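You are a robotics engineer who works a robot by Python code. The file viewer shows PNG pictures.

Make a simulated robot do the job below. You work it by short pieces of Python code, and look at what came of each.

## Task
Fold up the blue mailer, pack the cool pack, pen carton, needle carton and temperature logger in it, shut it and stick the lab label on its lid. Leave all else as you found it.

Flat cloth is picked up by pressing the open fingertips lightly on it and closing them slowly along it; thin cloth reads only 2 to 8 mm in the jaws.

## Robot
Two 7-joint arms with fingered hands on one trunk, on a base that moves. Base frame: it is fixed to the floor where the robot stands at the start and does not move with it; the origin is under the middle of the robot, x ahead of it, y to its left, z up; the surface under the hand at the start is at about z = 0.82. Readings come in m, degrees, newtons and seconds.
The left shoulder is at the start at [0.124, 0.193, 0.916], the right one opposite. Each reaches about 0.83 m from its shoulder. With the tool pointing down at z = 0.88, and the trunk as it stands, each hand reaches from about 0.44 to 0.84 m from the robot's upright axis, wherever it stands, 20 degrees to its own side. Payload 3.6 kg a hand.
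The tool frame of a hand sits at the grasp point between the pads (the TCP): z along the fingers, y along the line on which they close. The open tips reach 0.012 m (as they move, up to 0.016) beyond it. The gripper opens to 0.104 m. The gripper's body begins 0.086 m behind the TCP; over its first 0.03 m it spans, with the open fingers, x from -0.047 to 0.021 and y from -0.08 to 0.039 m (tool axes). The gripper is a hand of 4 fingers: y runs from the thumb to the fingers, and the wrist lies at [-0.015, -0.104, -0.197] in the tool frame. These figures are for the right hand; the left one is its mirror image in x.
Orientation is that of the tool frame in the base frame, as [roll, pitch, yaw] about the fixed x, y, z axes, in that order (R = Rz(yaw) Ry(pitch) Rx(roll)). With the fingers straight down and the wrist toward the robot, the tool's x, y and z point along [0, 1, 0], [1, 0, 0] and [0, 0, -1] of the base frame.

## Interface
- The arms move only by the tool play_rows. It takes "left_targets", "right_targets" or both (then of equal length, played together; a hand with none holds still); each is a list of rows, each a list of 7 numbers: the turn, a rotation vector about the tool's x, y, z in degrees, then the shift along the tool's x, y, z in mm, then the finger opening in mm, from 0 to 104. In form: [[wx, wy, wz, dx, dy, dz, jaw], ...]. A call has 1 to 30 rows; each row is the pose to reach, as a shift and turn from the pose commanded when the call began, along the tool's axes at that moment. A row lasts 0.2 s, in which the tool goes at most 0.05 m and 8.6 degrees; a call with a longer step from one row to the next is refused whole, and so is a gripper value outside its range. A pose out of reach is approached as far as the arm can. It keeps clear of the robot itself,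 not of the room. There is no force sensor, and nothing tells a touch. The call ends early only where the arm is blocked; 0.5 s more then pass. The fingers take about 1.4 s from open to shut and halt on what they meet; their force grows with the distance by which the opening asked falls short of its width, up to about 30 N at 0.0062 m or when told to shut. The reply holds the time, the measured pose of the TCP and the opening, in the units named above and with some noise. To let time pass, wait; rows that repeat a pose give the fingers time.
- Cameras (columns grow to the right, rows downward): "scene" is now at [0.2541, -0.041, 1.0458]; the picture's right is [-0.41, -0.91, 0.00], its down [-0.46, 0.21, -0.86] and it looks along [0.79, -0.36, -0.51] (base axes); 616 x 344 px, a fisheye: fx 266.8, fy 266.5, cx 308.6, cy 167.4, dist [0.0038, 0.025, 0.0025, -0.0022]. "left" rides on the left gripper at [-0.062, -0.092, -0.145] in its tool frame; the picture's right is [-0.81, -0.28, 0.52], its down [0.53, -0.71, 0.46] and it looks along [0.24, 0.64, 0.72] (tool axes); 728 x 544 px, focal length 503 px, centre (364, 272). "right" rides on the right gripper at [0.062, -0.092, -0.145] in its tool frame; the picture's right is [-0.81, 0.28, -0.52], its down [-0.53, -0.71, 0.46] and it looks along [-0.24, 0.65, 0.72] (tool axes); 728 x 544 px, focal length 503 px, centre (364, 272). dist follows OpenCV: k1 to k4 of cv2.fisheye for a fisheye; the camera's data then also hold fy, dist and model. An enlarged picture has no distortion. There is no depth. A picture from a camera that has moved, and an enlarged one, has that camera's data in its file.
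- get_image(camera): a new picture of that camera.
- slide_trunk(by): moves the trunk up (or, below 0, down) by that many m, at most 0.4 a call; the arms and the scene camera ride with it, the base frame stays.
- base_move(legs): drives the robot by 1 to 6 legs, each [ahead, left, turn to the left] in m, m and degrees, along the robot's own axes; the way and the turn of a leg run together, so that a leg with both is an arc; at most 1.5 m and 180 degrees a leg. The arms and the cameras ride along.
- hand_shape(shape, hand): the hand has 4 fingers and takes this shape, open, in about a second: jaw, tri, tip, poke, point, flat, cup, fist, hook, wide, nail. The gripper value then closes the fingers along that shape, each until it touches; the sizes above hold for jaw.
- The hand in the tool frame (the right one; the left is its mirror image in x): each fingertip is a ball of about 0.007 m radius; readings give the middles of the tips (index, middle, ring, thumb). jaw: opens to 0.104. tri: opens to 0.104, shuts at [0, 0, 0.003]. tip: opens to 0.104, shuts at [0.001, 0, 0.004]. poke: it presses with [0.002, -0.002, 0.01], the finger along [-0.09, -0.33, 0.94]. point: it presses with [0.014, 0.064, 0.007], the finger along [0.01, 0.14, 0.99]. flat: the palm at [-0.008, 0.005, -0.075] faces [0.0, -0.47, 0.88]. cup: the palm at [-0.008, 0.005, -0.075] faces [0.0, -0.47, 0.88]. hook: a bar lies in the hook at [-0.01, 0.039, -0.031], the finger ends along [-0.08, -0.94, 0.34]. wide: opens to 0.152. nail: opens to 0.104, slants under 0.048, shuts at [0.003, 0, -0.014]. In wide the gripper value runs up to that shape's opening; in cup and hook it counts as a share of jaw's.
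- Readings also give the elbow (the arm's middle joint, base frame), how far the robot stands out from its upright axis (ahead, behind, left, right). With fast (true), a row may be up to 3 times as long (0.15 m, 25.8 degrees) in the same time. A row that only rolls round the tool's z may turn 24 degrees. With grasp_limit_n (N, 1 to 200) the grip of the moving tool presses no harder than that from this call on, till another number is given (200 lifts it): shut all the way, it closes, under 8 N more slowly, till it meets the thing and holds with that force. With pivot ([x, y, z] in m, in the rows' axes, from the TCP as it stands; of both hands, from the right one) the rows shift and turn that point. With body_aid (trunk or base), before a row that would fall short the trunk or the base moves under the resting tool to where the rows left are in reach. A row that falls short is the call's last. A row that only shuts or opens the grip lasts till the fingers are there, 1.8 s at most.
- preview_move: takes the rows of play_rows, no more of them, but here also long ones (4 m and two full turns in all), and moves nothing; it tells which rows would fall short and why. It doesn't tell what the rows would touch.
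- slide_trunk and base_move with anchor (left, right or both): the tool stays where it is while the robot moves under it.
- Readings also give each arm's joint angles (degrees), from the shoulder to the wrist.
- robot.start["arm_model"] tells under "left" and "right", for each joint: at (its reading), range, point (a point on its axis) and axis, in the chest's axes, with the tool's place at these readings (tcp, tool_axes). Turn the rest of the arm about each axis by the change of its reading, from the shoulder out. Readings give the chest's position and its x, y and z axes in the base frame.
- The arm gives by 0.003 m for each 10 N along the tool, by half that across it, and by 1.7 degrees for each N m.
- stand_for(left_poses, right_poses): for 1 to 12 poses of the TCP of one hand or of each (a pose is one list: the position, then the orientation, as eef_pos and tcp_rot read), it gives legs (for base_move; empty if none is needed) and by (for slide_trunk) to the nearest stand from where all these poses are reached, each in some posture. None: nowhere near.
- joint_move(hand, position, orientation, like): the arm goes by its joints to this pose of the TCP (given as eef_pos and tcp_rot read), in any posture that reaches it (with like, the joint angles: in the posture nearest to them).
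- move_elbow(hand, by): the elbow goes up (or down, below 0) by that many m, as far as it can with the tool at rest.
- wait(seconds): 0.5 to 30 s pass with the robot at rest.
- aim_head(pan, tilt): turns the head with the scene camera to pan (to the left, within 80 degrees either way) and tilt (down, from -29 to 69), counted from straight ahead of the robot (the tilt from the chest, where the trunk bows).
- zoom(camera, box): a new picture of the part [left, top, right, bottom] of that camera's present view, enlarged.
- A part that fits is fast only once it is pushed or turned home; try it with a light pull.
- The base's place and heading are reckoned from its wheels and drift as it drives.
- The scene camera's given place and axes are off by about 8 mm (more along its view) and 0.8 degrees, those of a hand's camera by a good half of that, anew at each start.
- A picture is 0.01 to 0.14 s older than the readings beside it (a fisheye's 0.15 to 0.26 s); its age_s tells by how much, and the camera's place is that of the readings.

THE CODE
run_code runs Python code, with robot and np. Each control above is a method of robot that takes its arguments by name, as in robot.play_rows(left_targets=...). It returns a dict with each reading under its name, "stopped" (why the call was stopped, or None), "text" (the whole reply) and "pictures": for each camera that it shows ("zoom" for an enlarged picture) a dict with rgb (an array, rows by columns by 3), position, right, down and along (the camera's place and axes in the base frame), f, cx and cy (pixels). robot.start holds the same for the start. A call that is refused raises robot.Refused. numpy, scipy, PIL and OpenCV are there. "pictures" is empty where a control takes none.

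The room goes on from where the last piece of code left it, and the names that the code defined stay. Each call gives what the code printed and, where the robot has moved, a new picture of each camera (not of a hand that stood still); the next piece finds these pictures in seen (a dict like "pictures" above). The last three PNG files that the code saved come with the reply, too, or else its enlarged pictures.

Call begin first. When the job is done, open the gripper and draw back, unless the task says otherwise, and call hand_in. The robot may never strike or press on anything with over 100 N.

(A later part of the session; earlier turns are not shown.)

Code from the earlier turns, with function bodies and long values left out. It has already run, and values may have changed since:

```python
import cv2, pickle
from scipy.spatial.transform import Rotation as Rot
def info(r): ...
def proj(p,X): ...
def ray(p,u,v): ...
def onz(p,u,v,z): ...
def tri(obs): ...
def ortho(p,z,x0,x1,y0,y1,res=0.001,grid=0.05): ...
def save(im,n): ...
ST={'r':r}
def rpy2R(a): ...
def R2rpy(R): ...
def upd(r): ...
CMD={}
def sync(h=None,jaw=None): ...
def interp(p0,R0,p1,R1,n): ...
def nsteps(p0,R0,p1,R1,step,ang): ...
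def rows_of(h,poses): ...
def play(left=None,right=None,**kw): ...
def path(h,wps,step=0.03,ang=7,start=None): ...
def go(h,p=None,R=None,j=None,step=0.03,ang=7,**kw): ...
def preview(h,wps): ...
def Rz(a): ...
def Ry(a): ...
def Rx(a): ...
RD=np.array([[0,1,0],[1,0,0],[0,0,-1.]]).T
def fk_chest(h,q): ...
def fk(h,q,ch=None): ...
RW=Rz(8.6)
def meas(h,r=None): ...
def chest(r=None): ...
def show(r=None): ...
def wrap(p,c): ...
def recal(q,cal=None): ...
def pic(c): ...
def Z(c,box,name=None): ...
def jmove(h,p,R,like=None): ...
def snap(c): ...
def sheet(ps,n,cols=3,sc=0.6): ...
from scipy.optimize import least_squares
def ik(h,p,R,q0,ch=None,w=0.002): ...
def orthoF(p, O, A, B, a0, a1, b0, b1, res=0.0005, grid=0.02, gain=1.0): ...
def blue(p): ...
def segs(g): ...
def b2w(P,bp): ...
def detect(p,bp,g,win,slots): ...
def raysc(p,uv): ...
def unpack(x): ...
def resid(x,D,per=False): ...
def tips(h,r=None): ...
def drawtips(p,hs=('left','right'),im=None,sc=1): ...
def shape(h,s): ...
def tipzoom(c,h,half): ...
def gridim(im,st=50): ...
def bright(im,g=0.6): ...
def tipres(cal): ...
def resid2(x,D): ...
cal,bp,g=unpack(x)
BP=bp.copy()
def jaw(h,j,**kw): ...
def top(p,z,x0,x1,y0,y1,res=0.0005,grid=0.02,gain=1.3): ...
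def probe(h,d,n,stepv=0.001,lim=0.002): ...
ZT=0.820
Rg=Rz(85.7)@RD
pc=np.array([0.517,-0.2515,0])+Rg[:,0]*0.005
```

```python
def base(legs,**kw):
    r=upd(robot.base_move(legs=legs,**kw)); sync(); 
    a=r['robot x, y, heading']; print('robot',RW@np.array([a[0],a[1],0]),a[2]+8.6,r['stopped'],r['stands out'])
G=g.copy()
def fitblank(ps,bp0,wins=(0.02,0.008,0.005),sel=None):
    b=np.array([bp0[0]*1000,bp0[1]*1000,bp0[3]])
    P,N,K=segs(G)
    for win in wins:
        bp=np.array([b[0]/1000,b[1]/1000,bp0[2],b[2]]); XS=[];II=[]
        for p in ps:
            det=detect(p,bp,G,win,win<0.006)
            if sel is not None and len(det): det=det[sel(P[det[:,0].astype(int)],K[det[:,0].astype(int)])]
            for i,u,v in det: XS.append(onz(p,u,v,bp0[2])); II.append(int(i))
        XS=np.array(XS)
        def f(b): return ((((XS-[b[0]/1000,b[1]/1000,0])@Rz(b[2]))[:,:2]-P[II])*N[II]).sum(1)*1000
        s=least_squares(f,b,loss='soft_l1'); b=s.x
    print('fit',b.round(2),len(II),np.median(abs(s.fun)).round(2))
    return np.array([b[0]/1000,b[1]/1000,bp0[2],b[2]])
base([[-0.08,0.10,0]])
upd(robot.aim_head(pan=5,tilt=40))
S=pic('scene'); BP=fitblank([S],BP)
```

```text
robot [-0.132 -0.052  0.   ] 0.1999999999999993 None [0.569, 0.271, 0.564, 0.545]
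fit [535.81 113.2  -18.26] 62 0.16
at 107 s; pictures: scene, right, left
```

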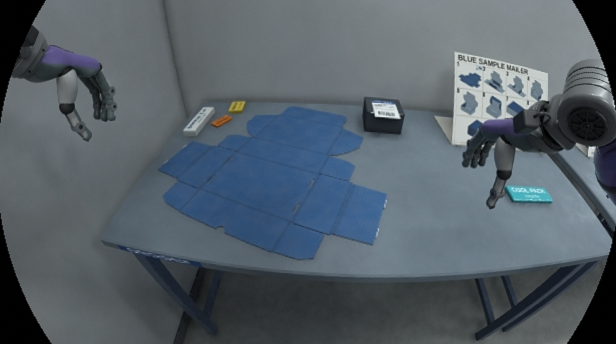

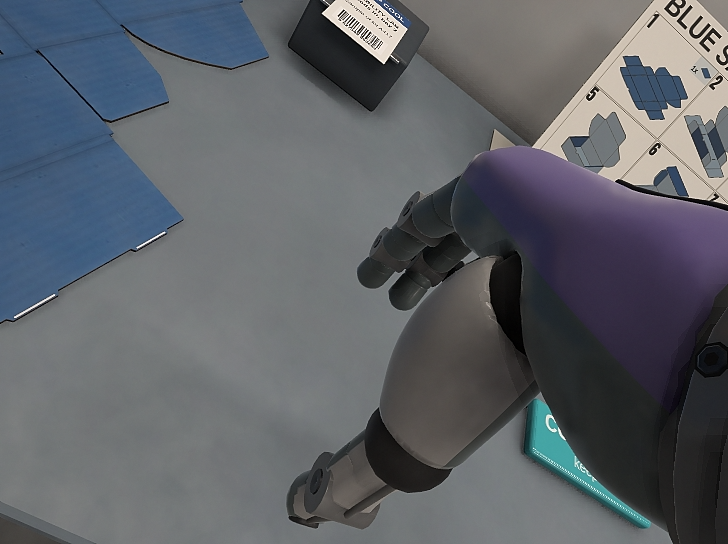

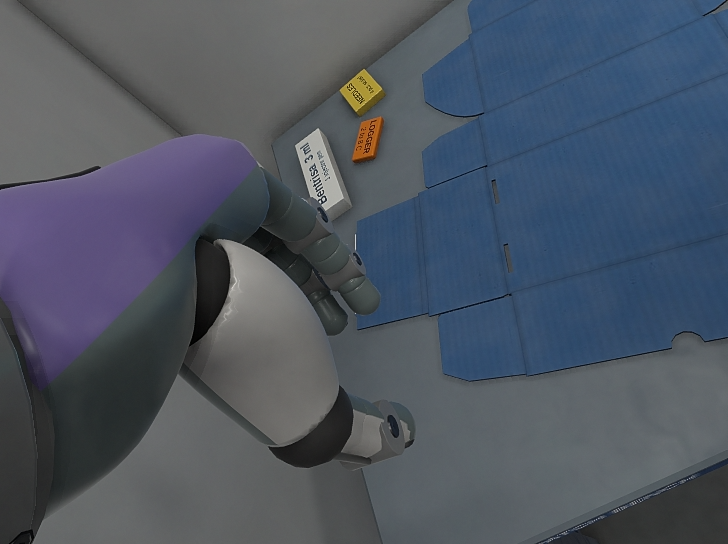

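```python
def B(u,v,z=0,bp=None):
    bp=BP if bp is None else bp
    return np.array([bp[0],bp[1],ZT])+Rz(bp[3])@np.array([u,v,z])/1000
def both(l,r,step=0.03,ang=7,**kw):
    ws={'left':l,'right':r}; n=1; T={}
    for h,w in ws.items():
        p0,R0,j0=CMD[h]; w=list(w)+[None]*3
        T[h]=(p0 if w[0] is None else np.array(w[0],float),R0 if w[1] is None else w[1],j0 if w[2] is None else w[2])
        n=max(n,nsteps(p0,R0,T[h][0],T[h][1],step,ang))
    return play(**{h:[(p,R,T[h][2]) for p,R in interp(CMD[h][0],CMD[h][1],T[h][0],T[h][1],n)] for h in ws},**kw)
RL0=Rz(-15)@RD; RR0=Rz(35)@RD
both((B(10,90,80),Rz(BP[3])@RL0,104),(B(10,-110,80),Rz(BP[3])@RR0,104),grasp_limit_n=200)
both((B(10,90,22),),(B(10,-110,22),),step=0.02); show()
for z in (17,15,13.5):
    both((B(10,90,z),),(B(10,-110,z),)); show()
```

```text
left [0.5727 0.1949 0.841 ] gap 0.0985 jaw err [-0.8 -0.6 -1. ] [-0.2 -0.3 -0. ] elb [0.203 0.3   1.045] q [99.9, 35.0, -61.6, 51.7, 82.1, -57.0, -25.8]
right [0.511  0.0054 0.8444] gap 0.0975 jaw err [ 0.2 -0.2  2.4] [ 0.2  0.2 -0.1] elb [ 0.247 -0.27   1.027] q [101.0, 10.4, -74.7, 73.5, 41.7, -68.3, 47.2]
left [0.5737 0.1953 0.8362] gap 0.0985 jaw err [ 0.2 -0.2 -0.8] [-0.1 -0.1  0.1] elb [0.205 0.296 1.04 ] q [99.5, 34.8, -61.5, 51.2, 82.0, -56.6, -26.2]
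right [0.51   0.0058 0.8394] gap 0.0975 jaw err [-0.9  0.2  2.4] [ 0.2  0.2 -0.1] elb [ 0.248 -0.274  1.026] q [100.5, 10.4, -74.8, 73.2, 41.3, -67.7, 47.3]
left [0.5736 0.1953 0.8346] gap 0.0985 jaw err [ 0.  -0.3 -0.4] [-0.  -0.   0.1] elb [0.203 0.299 1.042] q [99.4, 34.7, -61.5, 51.0, 82.0, -56.5, -26.4]
right [0.5108 0.0053 0.8361] gap 0.0975 jaw err [ 0.  -0.3  1.1] [ 0.2  0.2 -0.1] elb [ 0.246 -0.274  1.026] q [100.3, 10.4, -74.9, 73.1, 41.1, -67.6, 47.3]
left [0.5736 0.1951 0.8343] gap 0.0985 jaw err [ 0.1 -0.5  0.8] [ 0.  -0.1  0.1] elb [0.203 0.299 1.042] q [99.3, 34.7, -61.4, 51.0, 82.0, -56.3, -26.5]
right [0.51   0.0053 0.8362] gap 0.0975 jaw err [-0.8 -0.3  2.7] [ 0.2  0.2 -0.1] elb [ 0.248 -0.279  1.026] q [100.2, 10.4, -74.9, 73.0, 41.0, -67.4, 47.3]
at 113 s; pictures: scene, right, left
```

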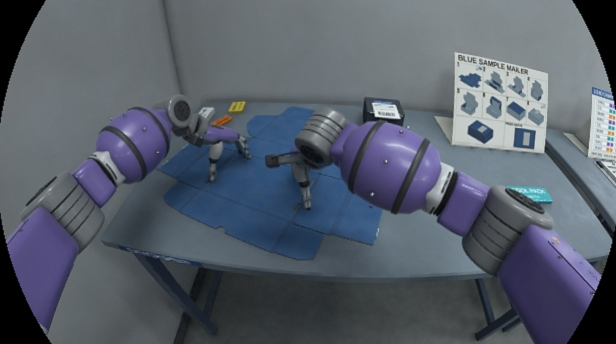

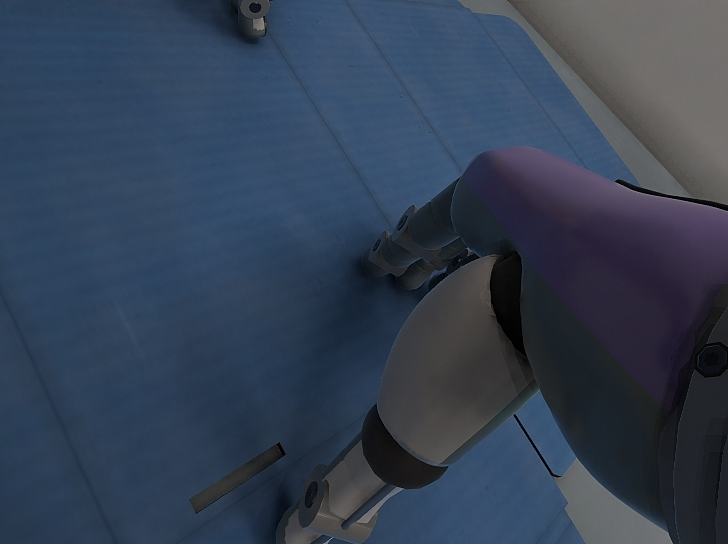

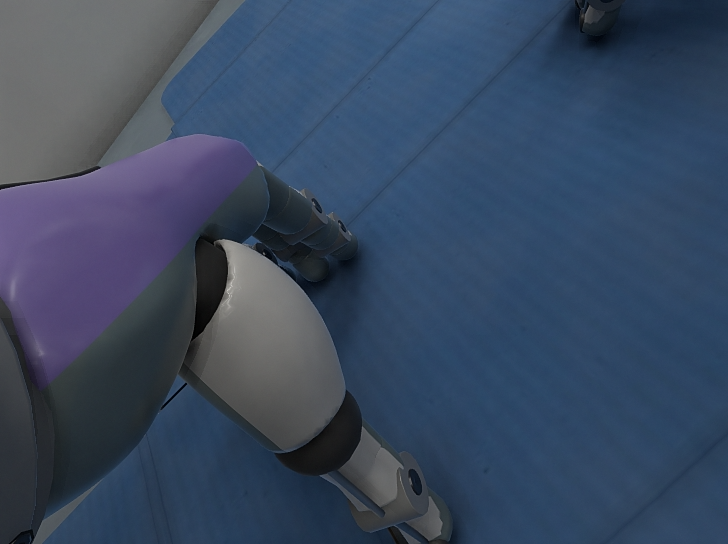

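```python
go('left',CMD['left'][0]-[0,0,0.001])
def carry(bp0,bp1,hs=('left','right'),step=0.012):
    n=int(np.ceil(max(np.linalg.norm(bp1[:2]-bp0[:2])/step,abs(bp1[3]-bp0[3])/2)))
    d={}
    for h in hs:
        p,R,j=CMD[h]; d[h]=[]
        for t in np.arange(1,n+1)/n:
            b=bp0+(bp1-bp0)*t; Q=Rz(b[3]-bp0[3]); d[h].append((np.r_[b[:2],0]+Q@(p-np.r_[bp0[:2],0]),Q@R,j))
    return play(**d)
BT=np.array([0.425,0.005,BP[2],0.0])
b1=BP+(BT-BP)/3
carry(BP,b1); show()
S=pic('scene')
def outline(p,bp,im=None):
    im=p['rgb'].copy() if im is None else im
    half=[(-164.5,0),(-164.5,122),(-160,176),(-146,200),(-84,200),(-82,126),(-82,210),(-78,210),(-78,297),(78,297),(78,210),(82,210),(82,126),(84,200),(146,200),(160,176),(164,122),(175,146),(233,188.5),(294,188.5),(318,115),(324,110),(390,110),(402.5,95),(402.5,0)]
    pts=np.array(half+[(u,-v) for u,v in half[::-1]])/1000
    pp=np.concatenate([np.linspace(a,b,8) for a,b in zip(pts[:-1],pts[1:])])
    uv=proj(p,b2w(pp,bp)); ok=abs(uv).max(1)<3000
    for a,b,o1,o2 in zip(uv[:-1],uv[1:],ok[:-1],ok[1:]):
        if o1 and o2: cv2.line(im,tuple((a*16).astype(int)),tuple((b*16).astype(int)),(255,60,0),1,cv2.LINE_AA,4)
    return im
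z=Z('scene',[120,70,440,300]); save(outline(z,b1),'z1.png')
```

```text
left [0.5287 0.164  0.8338] gap 0.0976 jaw err [1.1 1.  1.3] [-0.2 -0.7 -0.2] elb [0.173 0.334 1.035] q [95.7, 43.9, -66.4, 76.1, 70.7, -53.1, 0.8]
right [ 0.4847 -0.0322  0.8347] gap 0.0975 jaw err [-0.8  0.3  1.2] [ 0.1  0.2 -0.1] elb [ 0.234 -0.327  1.021] q [98.7, 20.4, -75.2, 85.4, 44.2, -66.3, 43.3]
at 117 s; pictures: scene, right, left, z1.png
```

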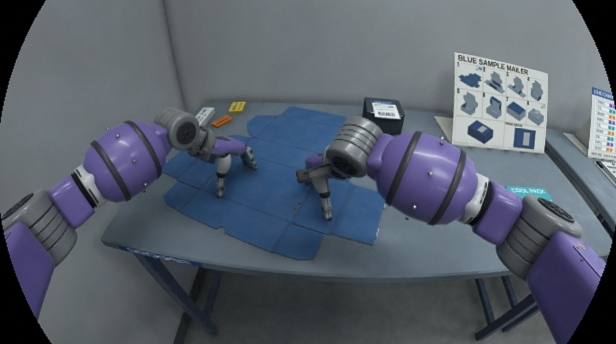

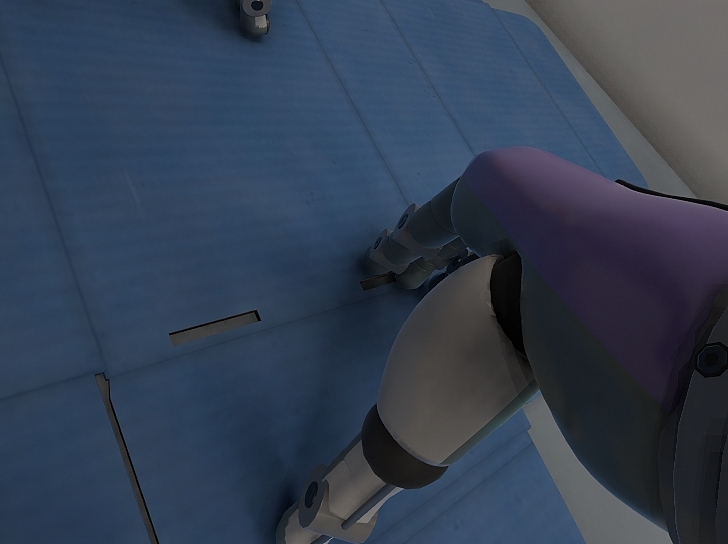

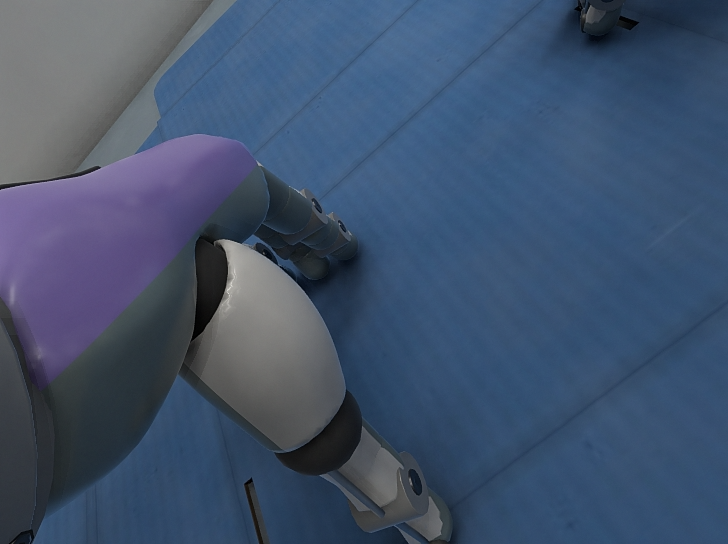

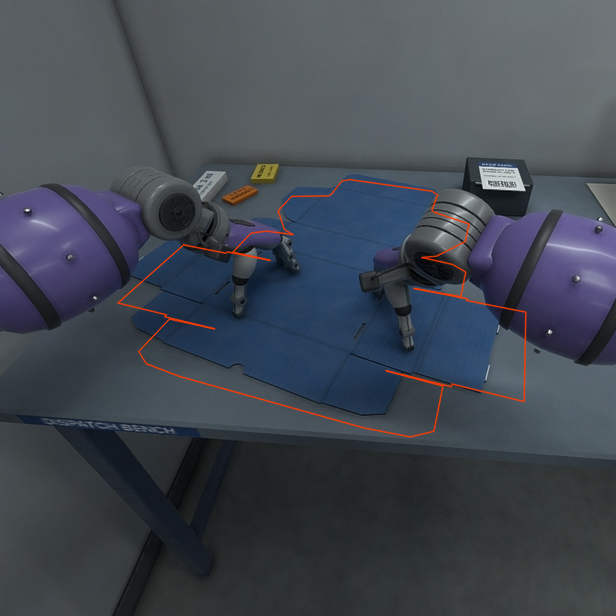

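```python
both((CMD['left'][0]+[0,0,0.08],),(CMD['right'][0]+[0,0,0.08],))
go('left',[0.42,0.25,1.0],RD)
go('right',[0.36,-0.04,0.98],Ry(35)@Rz(75)@RD)
upd(robot.aim_head(pan=0,tilt=42))
ims=[];TIPS={}
for s_,j in (('point',None),('poke',None),('flat',None),('hook',None),('wide',None),('jaw',0)):
    shape('right',s_)
    if j is not None: jaw('right',j)
    TIPS[s_]=ST['r']['right_fingertips']; print(s_,ST['r']['right_finger_gap'],ST['r']['right_fingertips'])
    p=pic('scene'); uv=proj(p,CMD['right'][0]+CMD['right'][1]@[0,0.01,-0.05])
    z=Z('scene',[uv[0]-85,uv[1]-85,uv[0]+85,uv[1]+85]); ims.append(cv2.resize(drawtips(z,['right'],bright(z['rgb'])),(500,500),interpolation=cv2.INTER_AREA))
save(np.vstack([np.hstack(ims[:3]),np.hstack(ims[3:])]),'z1.png')
```

```text
point 0.0 [[0.0143, 0.0604, 0.0014], [-0.0095, -0.0081, -0.0549], [-0.0248, -0.0112, -0.0568], [0.0183, 0.0332, -0.0263]]
poke 0.0 [[0.0017, 0.0027, 0.0042], [-0.009, -0.0031, -0.0452], [-0.0253, -0.0083, -0.0487], [0.0102, -0.0012, -0.0402]]
flat 0.0 [[0.0108, 0.0924, -0.0201], [-0.0108, 0.1033, -0.0166], [-0.0327, 0.0935, -0.0179], [0.0432, 0.0551, -0.047]]
hook 0.0398 [[0.0085, 0.0348, -0.0149], [-0.0105, 0.0414, -0.0082], [-0.0287, 0.0335, -0.0139], [0.0487, 0.0506, -0.0434]]
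wide 0.1282 [[0.0059, 0.0823, -0.0157], [-0.0117, 0.0801, -0.0128], [-0.0267, 0.0782, -0.0142], [0.0065, -0.0787, -0.0103]]
jaw 0.0 [[0.0055, 0.0029, 0.004], [-0.0106, 0.002, 0.0039], [-0.0262, 0.0037, 0.0002], [-0.0006, -0.0057, 0.0009]]
at 136 s; pictures: scene, right, left, z1.png
```

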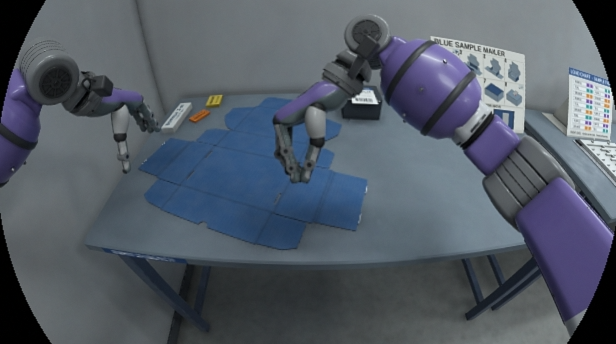

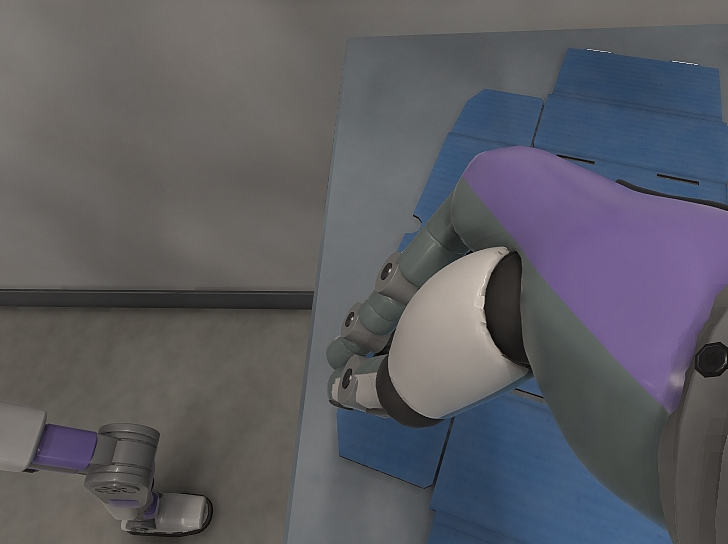

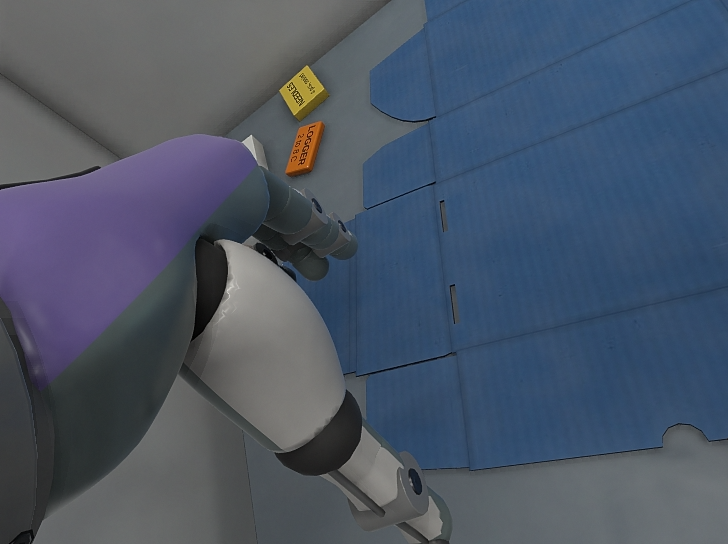

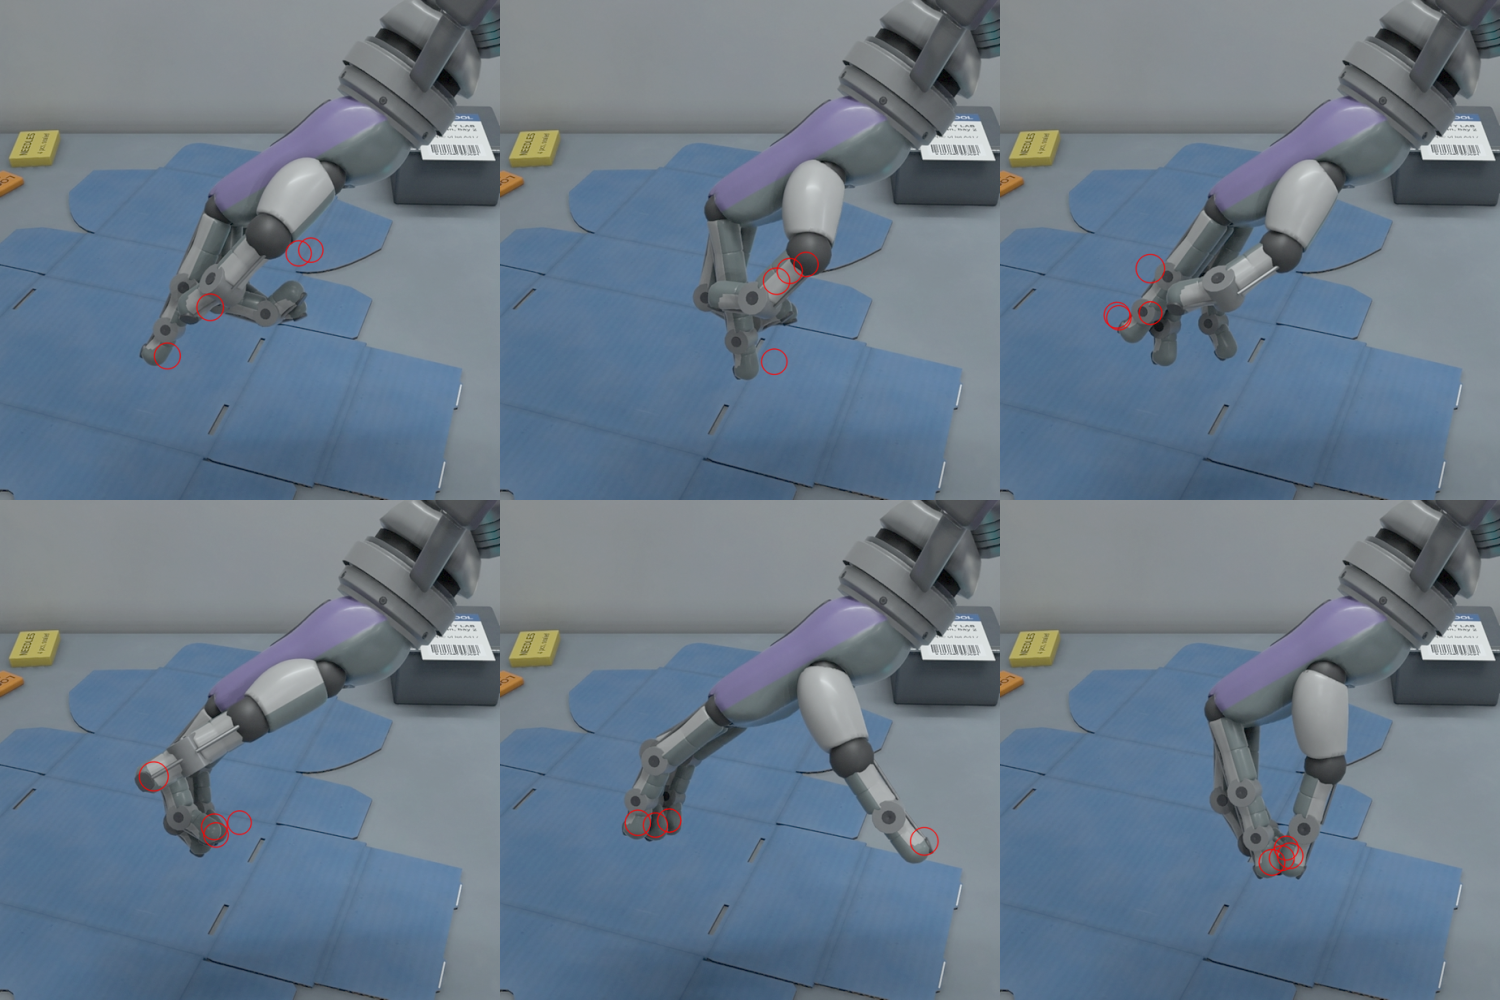

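```python
def wait(t=0.5): return upd(robot.wait(seconds=t))
go('right',[0.42,-0.15,0.98],Rz(20)@RD)
shape('right','flat'); shape('left','flat'); wait(1)
print(ST['r']['right_fingertips'],ST['r']['left_fingertips'])
S=pic('scene'); BP=fitblank([S],BP)
def loc(h,k): return np.array(ST['r'][h+'_fingertips'])[k]
def at(P,R,l): return np.array(P)-R@np.array(l)
RL=Rz(BP[3]-5)@RD; RR=Rz(BP[3]+35)@RD
lm,rm=loc('left',1),loc('right',1)
both((at(B(60,90,60),RL,lm),RL),(at(B(60,-90,60),RR,rm),RR))
both((at(B(60,90,16),RL,lm),RL),(at(B(60,-90,16),RR,rm),RR),step=0.015); show()
for z in (10,7,4):
    both((at(B(60,90,z),RL,lm),RL),(at(B(60,-90,z),RR,rm),RR)); show(); print(tips('left')[:,2],tips('right')[:,2],loc('left',1),loc('right',1))
```

```text
[[0.012, 0.096, -0.0236], [-0.0109, 0.1061, -0.0192], [-0.0331, 0.0968, -0.0229], [0.0425, 0.0546, -0.0465]] [[-0.011, 0.0933, -0.0193], [0.012, 0.1056, -0.0202], [0.0316, 0.0973, -0.0234], [-0.0417, 0.0564, -0.0473]]
fit [535.51 112.91 -18.35] 59 0.18
left [0.5188 0.2094 0.815 ] gap 0.0 flat err [-0.3 -0.8 -0.8] [-0.1  0.3 -0.1] elb [0.155 0.36  1.031] q [94.0, 48.6, -67.1, 76.1, 72.2, -50.8, 0.8]
right [ 0.4576 -0.0115  0.8182] gap 0.0959 flat err [-1.8 -0.2  1.4] [-0.1  0.2 -0.3] elb [ 0.23  -0.316  1.008] q [97.1, 18.1, -77.9, 90.0, 37.1, -71.9, 56.4]
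left [0.5183 0.2091 0.8086] gap 0.0 flat err [-0.8 -1.1 -1.2] [-0.1  0.1 -0.1] elb [0.152 0.353 1.031] q [93.5, 48.2, -67.1, 75.4, 72.1, -50.1, 0.3]
right [ 0.4589 -0.0119  0.8136] gap 0.0959 flat err [-0.4 -0.5  2.8] [-0.   0.1 -0.2] elb [ 0.235 -0.316  1.005] q [96.6, 17.9, -78.1, 89.3, 36.7, -71.2, 56.3]
[0.8297 0.8286 0.8318 0.8555] [0.8372 0.8326 0.8363 0.8597] [ 0.012   0.1056 -0.0202] [-0.0109  0.1061 -0.0192]
left [0.5178 0.209  0.8074] gap 0.0 flat err [-1.3 -1.3  0.6] [-0.2 -0.2 -0.1] elb [0.154 0.353 1.03 ] q [93.1, 48.3, -67.0, 75.4, 71.9, -49.5, 0.3]
right [ 0.4582 -0.0114  0.81  ] gap 0.0959 flat err [-1.2 -0.1  2.2] [ 0.  -0.  -0.3] elb [ 0.231 -0.312  1.004] q [96.2, 17.8, -78.2, 89.1, 36.2, -70.9, 56.4]
[0.8289 0.8286 0.8313 0.8547] [0.8338 0.8299 0.8329 0.8562] [ 0.0111  0.1068 -0.0207] [-0.011   0.1062 -0.0199]
left [0.5189 0.2095 0.8061] gap 0.0 flat err [-0.2 -0.7  2.3] [-0.2 -0.6 -0.2] elb [0.155 0.354 1.028] q [92.7, 48.5, -66.9, 75.5, 71.9, -48.7, 0.0]
right [ 0.4594 -0.0116  0.808 ] gap 0.0959 flat err [ 0.1 -0.3  3.2] [ 0.1 -0.2 -0.2] elb [ 0.231 -0.31   1.001] q [96.0, 17.8, -78.3, 88.8, 35.8, -70.5, 56.4]
[0.8295 0.8276 0.8305 0.8536] [0.8321 0.8295 0.8312 0.8544] [ 0.0097  0.1071 -0.0204] [-0.0112  0.1065 -0.0211]
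at 147 s; pictures: scene, right, left
```

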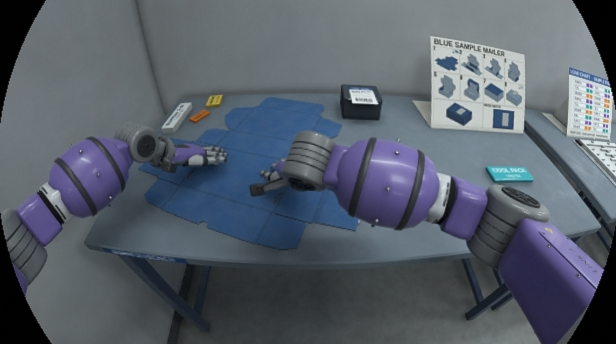

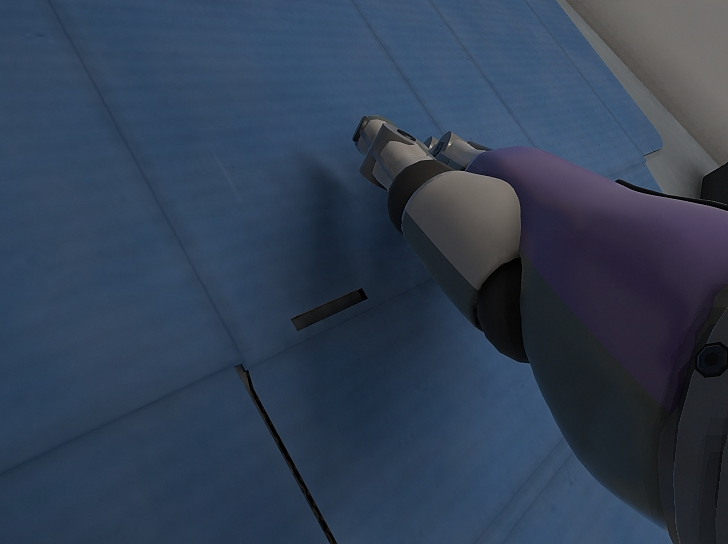

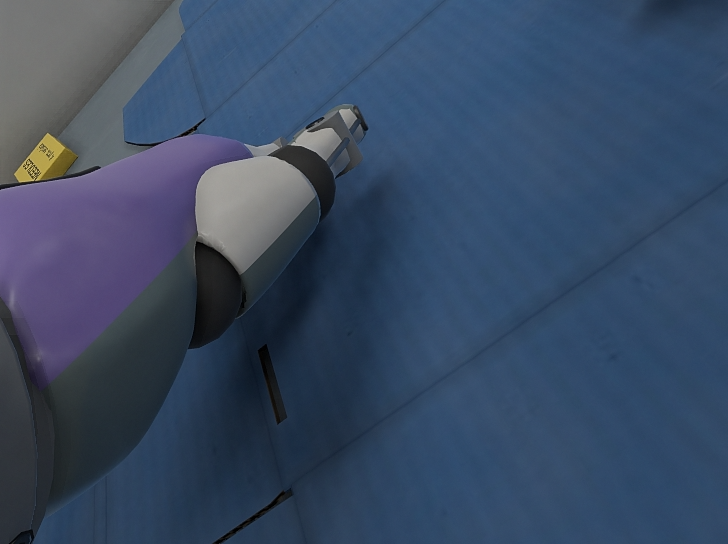

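```python
go('right',CMD['right'][0]-[0,0,0.002])
b1=BP+(BT-BP)/4
carry(BP,b1,step=0.008); show()
z=Z('scene',[100,60,420,290]); save(outline(z,b1),'z1.png')
```

```text
left [0.4842 0.1838 0.8067] gap 0.0 flat err [0.4 2.1 2.9] [ 0.  -1.2  0.4] elb [0.133 0.372 1.024] q [89.8, 52.4, -67.5, 90.4, 58.5, -50.9, 20.7]
right [ 0.4425 -0.0427  0.8057] gap 0.0959 flat err [0.6 1.3 2.9] [ 0.3 -0.7  0.2] elb [ 0.219 -0.354  1.   ] q [94.4, 25.5, -77.8, 96.8, 37.2, -67.7, 52.3]
at 149 s; pictures: scene, right, left, z1.png
```

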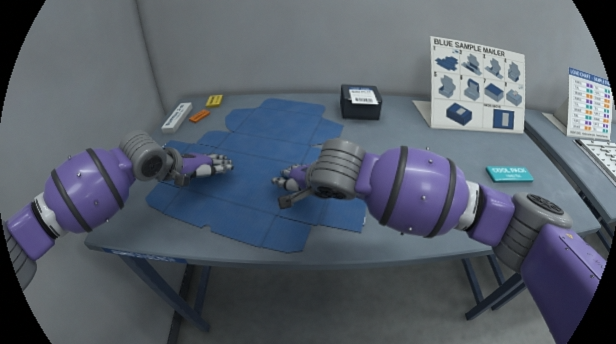

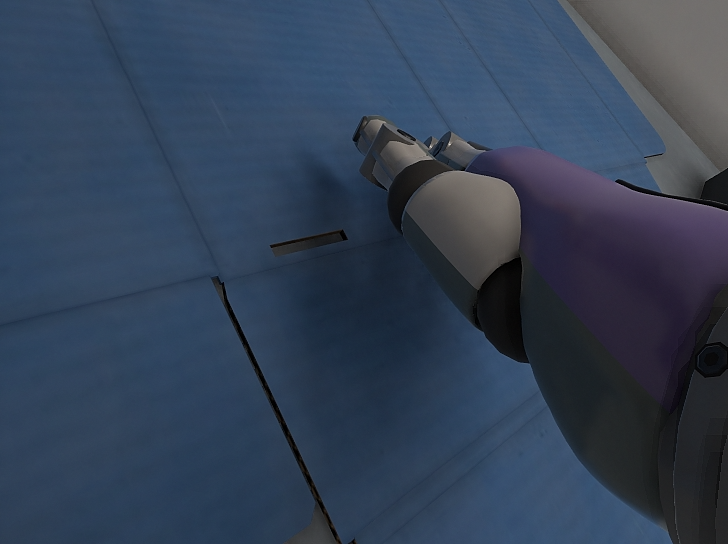

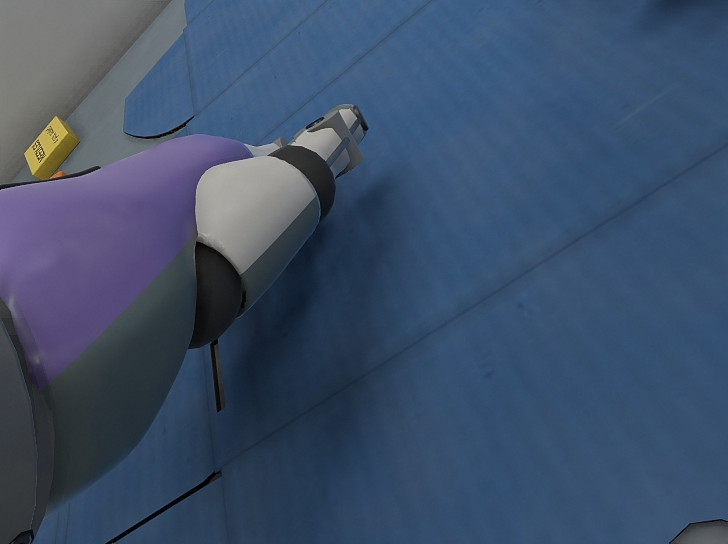

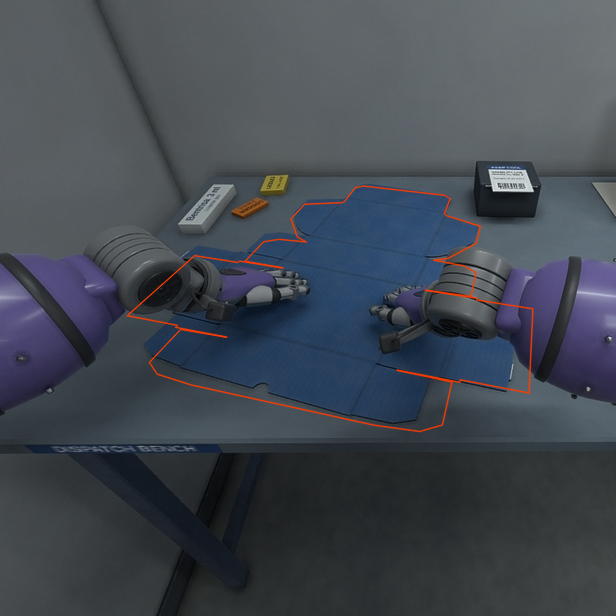

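```python
go('left',CMD['left'][0]+[0,0,0.10])
go('left',[0.38,0.22,0.97],Rz(-17)@RD)
shape('left','nail'); jaw('left',54); wait(0.8)
print(ST['r']['left_fingertips'],ST['r']['left_finger_gap'])
S=pic('scene'); L=pic('left')
BP=fitblank([S],BP+(BT-BP)/12); 
Rn=Rz(BP[3])@Ry(-15)@RD
print(Rn[:,2],preview('left',[(at(B(-175,60,10),Rn,loc('left',3)),Rn)]))
z=tipzoom('scene','left',40); save(drawtips(z,['left'],bright(z['rgb'])),'z2.png')
save(outline(L,BP),'z1.png')
```

```text
[[-0.0002, 0.0351, -0.0082], [0.0098, -0.0038, -0.0475], [0.0253, -0.0066, -0.0557], [-0.0005, -0.0349, -0.01]] 0.0545
fit [527.04 105.2  -17.47] 49 0.18
[ 0.2469 -0.0777 -0.9659] every row is in reach
left fingertips at the last pose, as now bent (base frame): [[0.466, 0.127, 0.846], [0.429, 0.156, 0.873], [0.431, 0.172, 0.88], [0.406, 0.157, 0.829]]
at 155 s; pictures: scene, left, z2.png, z1.png
```

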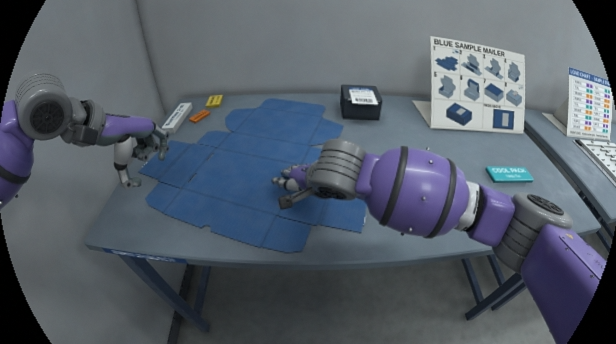

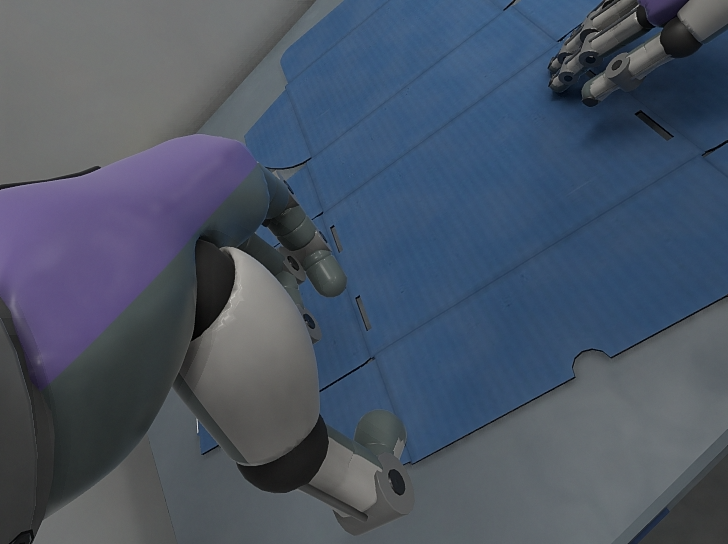

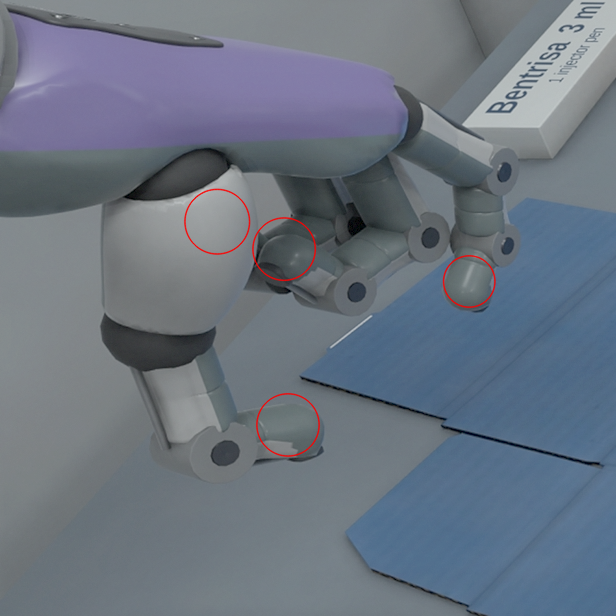

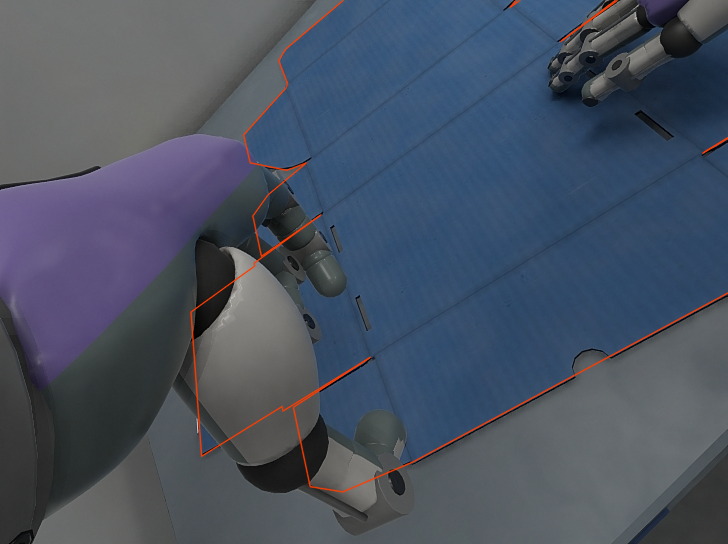

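```python
jaw('left',59); wait(0.6); lt=loc('left',3); print(ST['r']['left_fingertips'])
Rn=Rz(BP[3])@Ry(-18)@RD
go('left',at(B(-180,60,50),Rn,lt),Rn)
go('left',at(B(-180,60,15),Rn,lt),Rn,step=0.012)
def Binv(P,bp=None):
    bp=BP if bp is None else bp
    return (np.asarray(P)-np.array([bp[0],bp[1],ZT]))@Rz(bp[3])*1000
for zz in (12,10,8.5,7):
    go('left',at(B(-180,60,zz),Rn,lt)); print(zz,Binv(tips('left')[3]).round(1),((meas('left')[0]-CMD['left'][0])*1000).round(1),loc('left',3))
def ZP(c,P,half,name=None,g=0.7):
    p=pic(c); uv=proj(p,P); H,W=p['rgb'].shape[:2]
    u=np.clip(uv[0],half,W-half); v=np.clip(uv[1],min(half,H/2),max(H-half,H/2))
    z=Z(c,[u-half,max(v-half,0),u+half,min(v+half,H)])
    if name: save(bright(z['rgb'],g),name)
    return z
ZP('scene',B(-170,60,5),25,'z1.png'); ZP('left',B(-170,60,5),70,'z2.png'); show()
```

```text
[[0.0007, 0.0368, -0.0051], [0.0098, -0.0038, -0.0475], [0.0253, -0.0066, -0.0557], [0.0003, -0.0377, -0.0074]]
12 [-180.    61.9   11.2] [ 0.5  1.6 -0.7] [ 0.0003 -0.0377 -0.0074]
10 [-179.1   60.5   10. ] [0.9 0.1 0.1] [ 0.0003 -0.0377 -0.0074]
8.5 [-179.5   60.2    9.6] [ 0.5 -0.   1.1] [ 0.0002 -0.0376 -0.0074]
7 [-179.1   61.     8.7] [1.1 0.7 1.7] [ 0.0002 -0.0376 -0.0074]
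left [0.4107 0.2054 0.8333] gap 0.0588 nail err [1.1 0.7 1.7] [ 0.2 -0.2 -0.2] elb [0.034 0.43  1.055] q [75.6, 74.1, -65.3, 116.2, 31.9, -31.3, 48.5]
right [ 0.4421 -0.0439  0.8068] gap 0.0959 flat err [0.2 0.1 4. ] [ 0.4 -1.  -0. ] elb [ 0.215 -0.353  1.001] q [94.1, 25.6, -77.9, 96.8, 36.8, -67.5, 52.5]
at 162 s; pictures: scene, left, z1.png, z2.png
```

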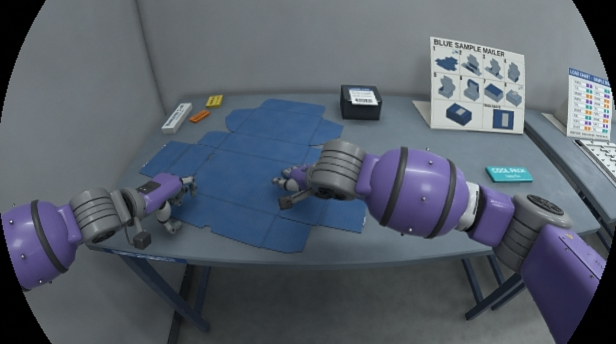

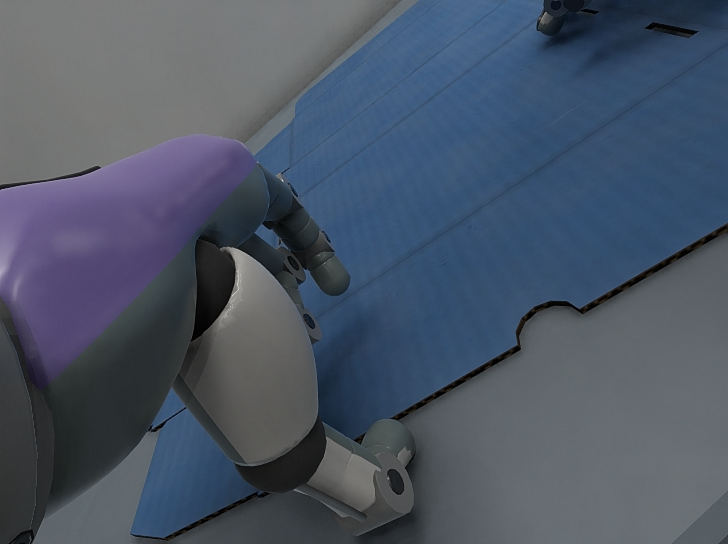

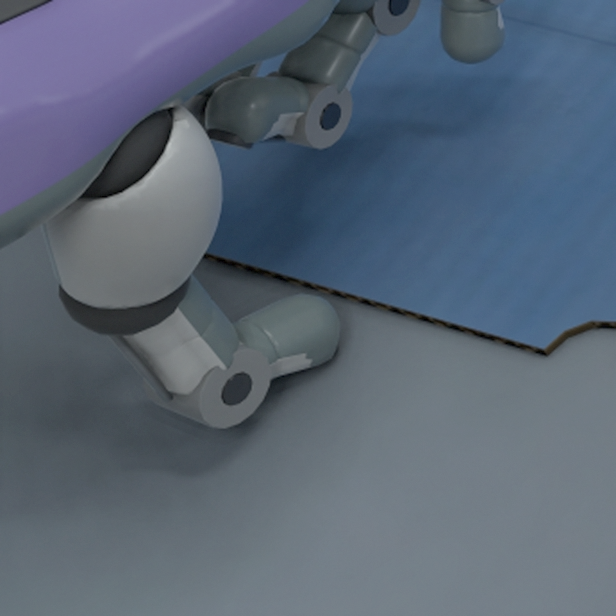

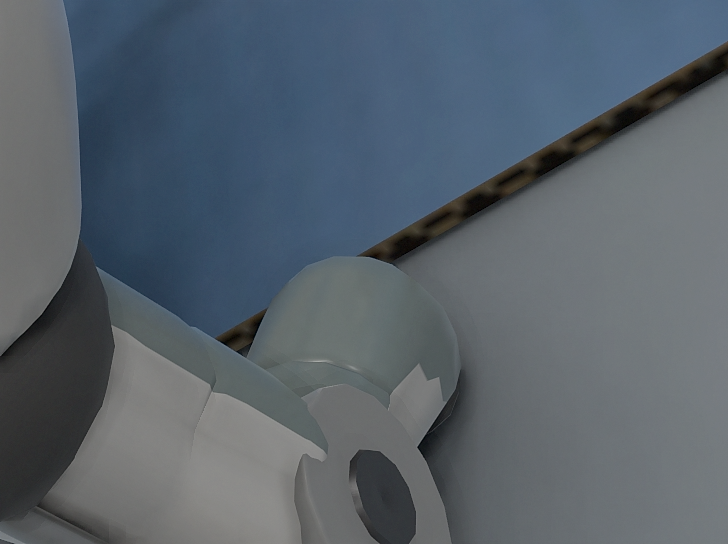

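```python
def rep(h,k): print('tip',Binv(tips(h)[k]).round(1),'err',((meas(h)[0]-CMD[h][0])@Rz(BP[3])*1000).round(1),loc(h,k))
for uu in (-173,-170,-167,-164):
    go('left',at(B(uu,60,7.5),Rn,lt)); rep('left',3)
ZP('left',B(-170,60,5),70,'z1.png')
for zz in (10,13,17,22):
    go('left',at(B(-164+(zz-8)**2/166,60,zz),Rn,lt)); rep('left',3)
ZP('scene',B(-150,30,5),45,'z2.png')
```

```text
tip [-172.5   60.6    8.8] err [-0.2 -0.3  1.8] [ 0.0011 -0.0372 -0.0067]
tip [-170.4   60.7    8.5] err [-0.9  0.9  1.3] [-0.0001 -0.0373 -0.0069]
tip [-167.3   60.4    9. ] err [-0.5  1.   1.7] [-0.0006 -0.0376 -0.007 ]
tip [-164.6   60.4    8.9] err [-0.8  1.   1.6] [-0.0006 -0.0376 -0.007 ]
tip [-164.3   59.5    8.9] err [-0.6  0.1 -0.9] [-0.0006 -0.0376 -0.007 ]
tip [-162.1   58.7   12.7] err [1.5 0.1 0.4] [-0.0013 -0.0376 -0.0067]
tip [-160.4   59.4   14.6] err [ 2.1 -0.2 -0.7] [-0.0003 -0.0373 -0.0056]
tip [-161.8   59.8   18.8] err [ 0.   0.2 -1.5] [-0.0003 -0.0373 -0.0056]
at 167 s; pictures: scene, left, z1.png, z2.png
```

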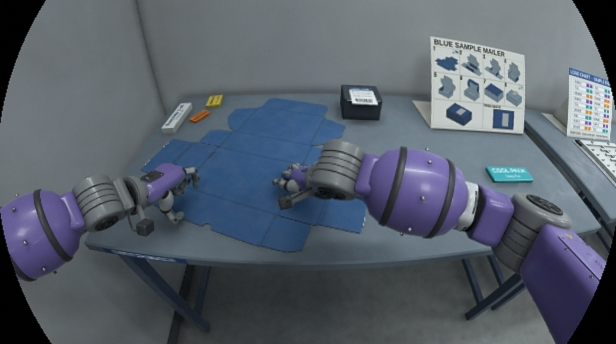

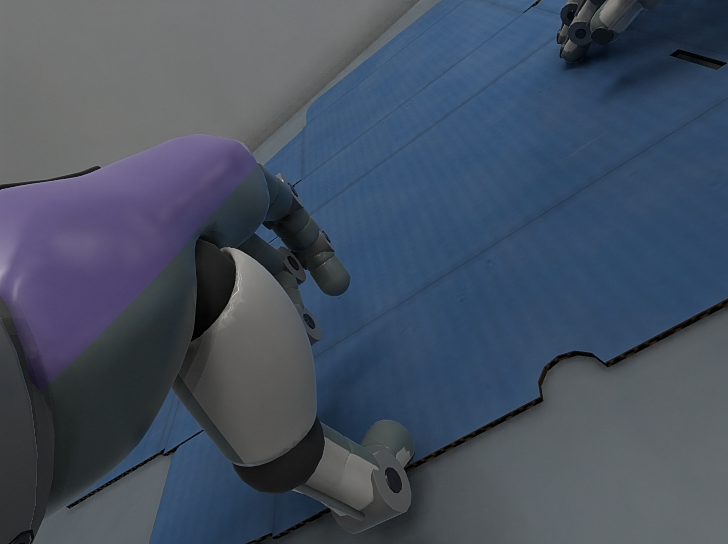

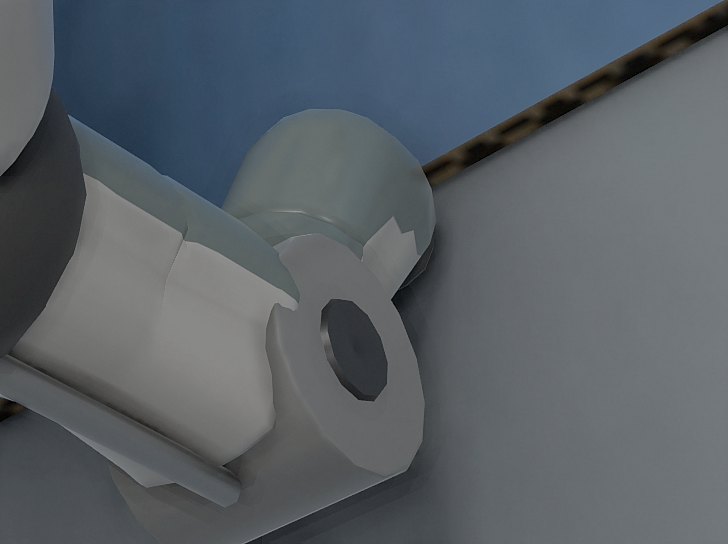

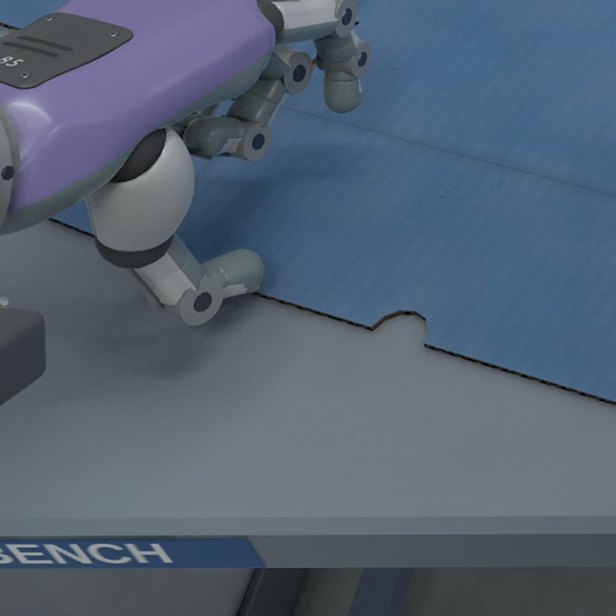

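```python
go('left',at(B(-195,70,50),Rn,lt))
go('right',CMD['right'][0]+[0,0,0.04])
wait(0.5); S=pic('scene'); BP=fitblank([S],BP)
RR=Rz(BP[3]+75)@RD
print(preview('right',[(at(B(10,60,10),RR,rm),RR)]))
go('right',at(B(10,60,40),RR,rm),RR)
go('right',at(B(10,60,12),RR,rm),RR,step=0.015)
for zz in (6,2,-1):
    go('right',at(B(10,60,zz),RR,rm)); rep('right',1)
show()
```

```text
fit [530.94 103.26 -18.59] 40 0.25
every row is in reach
right fingertips at the last pose, as now bent (base frame): [[0.553, 0.078, 0.837], [0.576, 0.071, 0.832], [0.587, 0.05, 0.836], [0.505, 0.069, 0.859]]
tip [ 9.5 60.6 10.1] err [-0.4 -0.3  3. ] [-0.0105  0.107  -0.0201]
tip [ 9.7 60.7  8.5] err [-0.5 -0.7  3.5] [-0.0105  0.1078 -0.0213]
tip [ 9.4 62.6  7.6] err [-0.8  1.4  4.7] [-0.0105  0.1078 -0.0213]
left [0.3999 0.2187 0.8749] gap 0.0596 nail err [ 1.6 -0.1  0.3] [ 0.  -0.2 -0.3] elb [0.015 0.44  1.082] q [79.4, 80.1, -63.8, 120.7, 41.3, -32.6, 43.7]
right [0.4914 0.0761 0.8045] gap 0.0959 flat err [-0.3  1.6  4.7] [ 0.9 -0.4 -0.1] elb [ 0.247 -0.233  1.021] q [100.0, 2.8, -76.4, 56.6, 69.3, -50.5, -5.7]
at 174 s; pictures: scene, right, left
```

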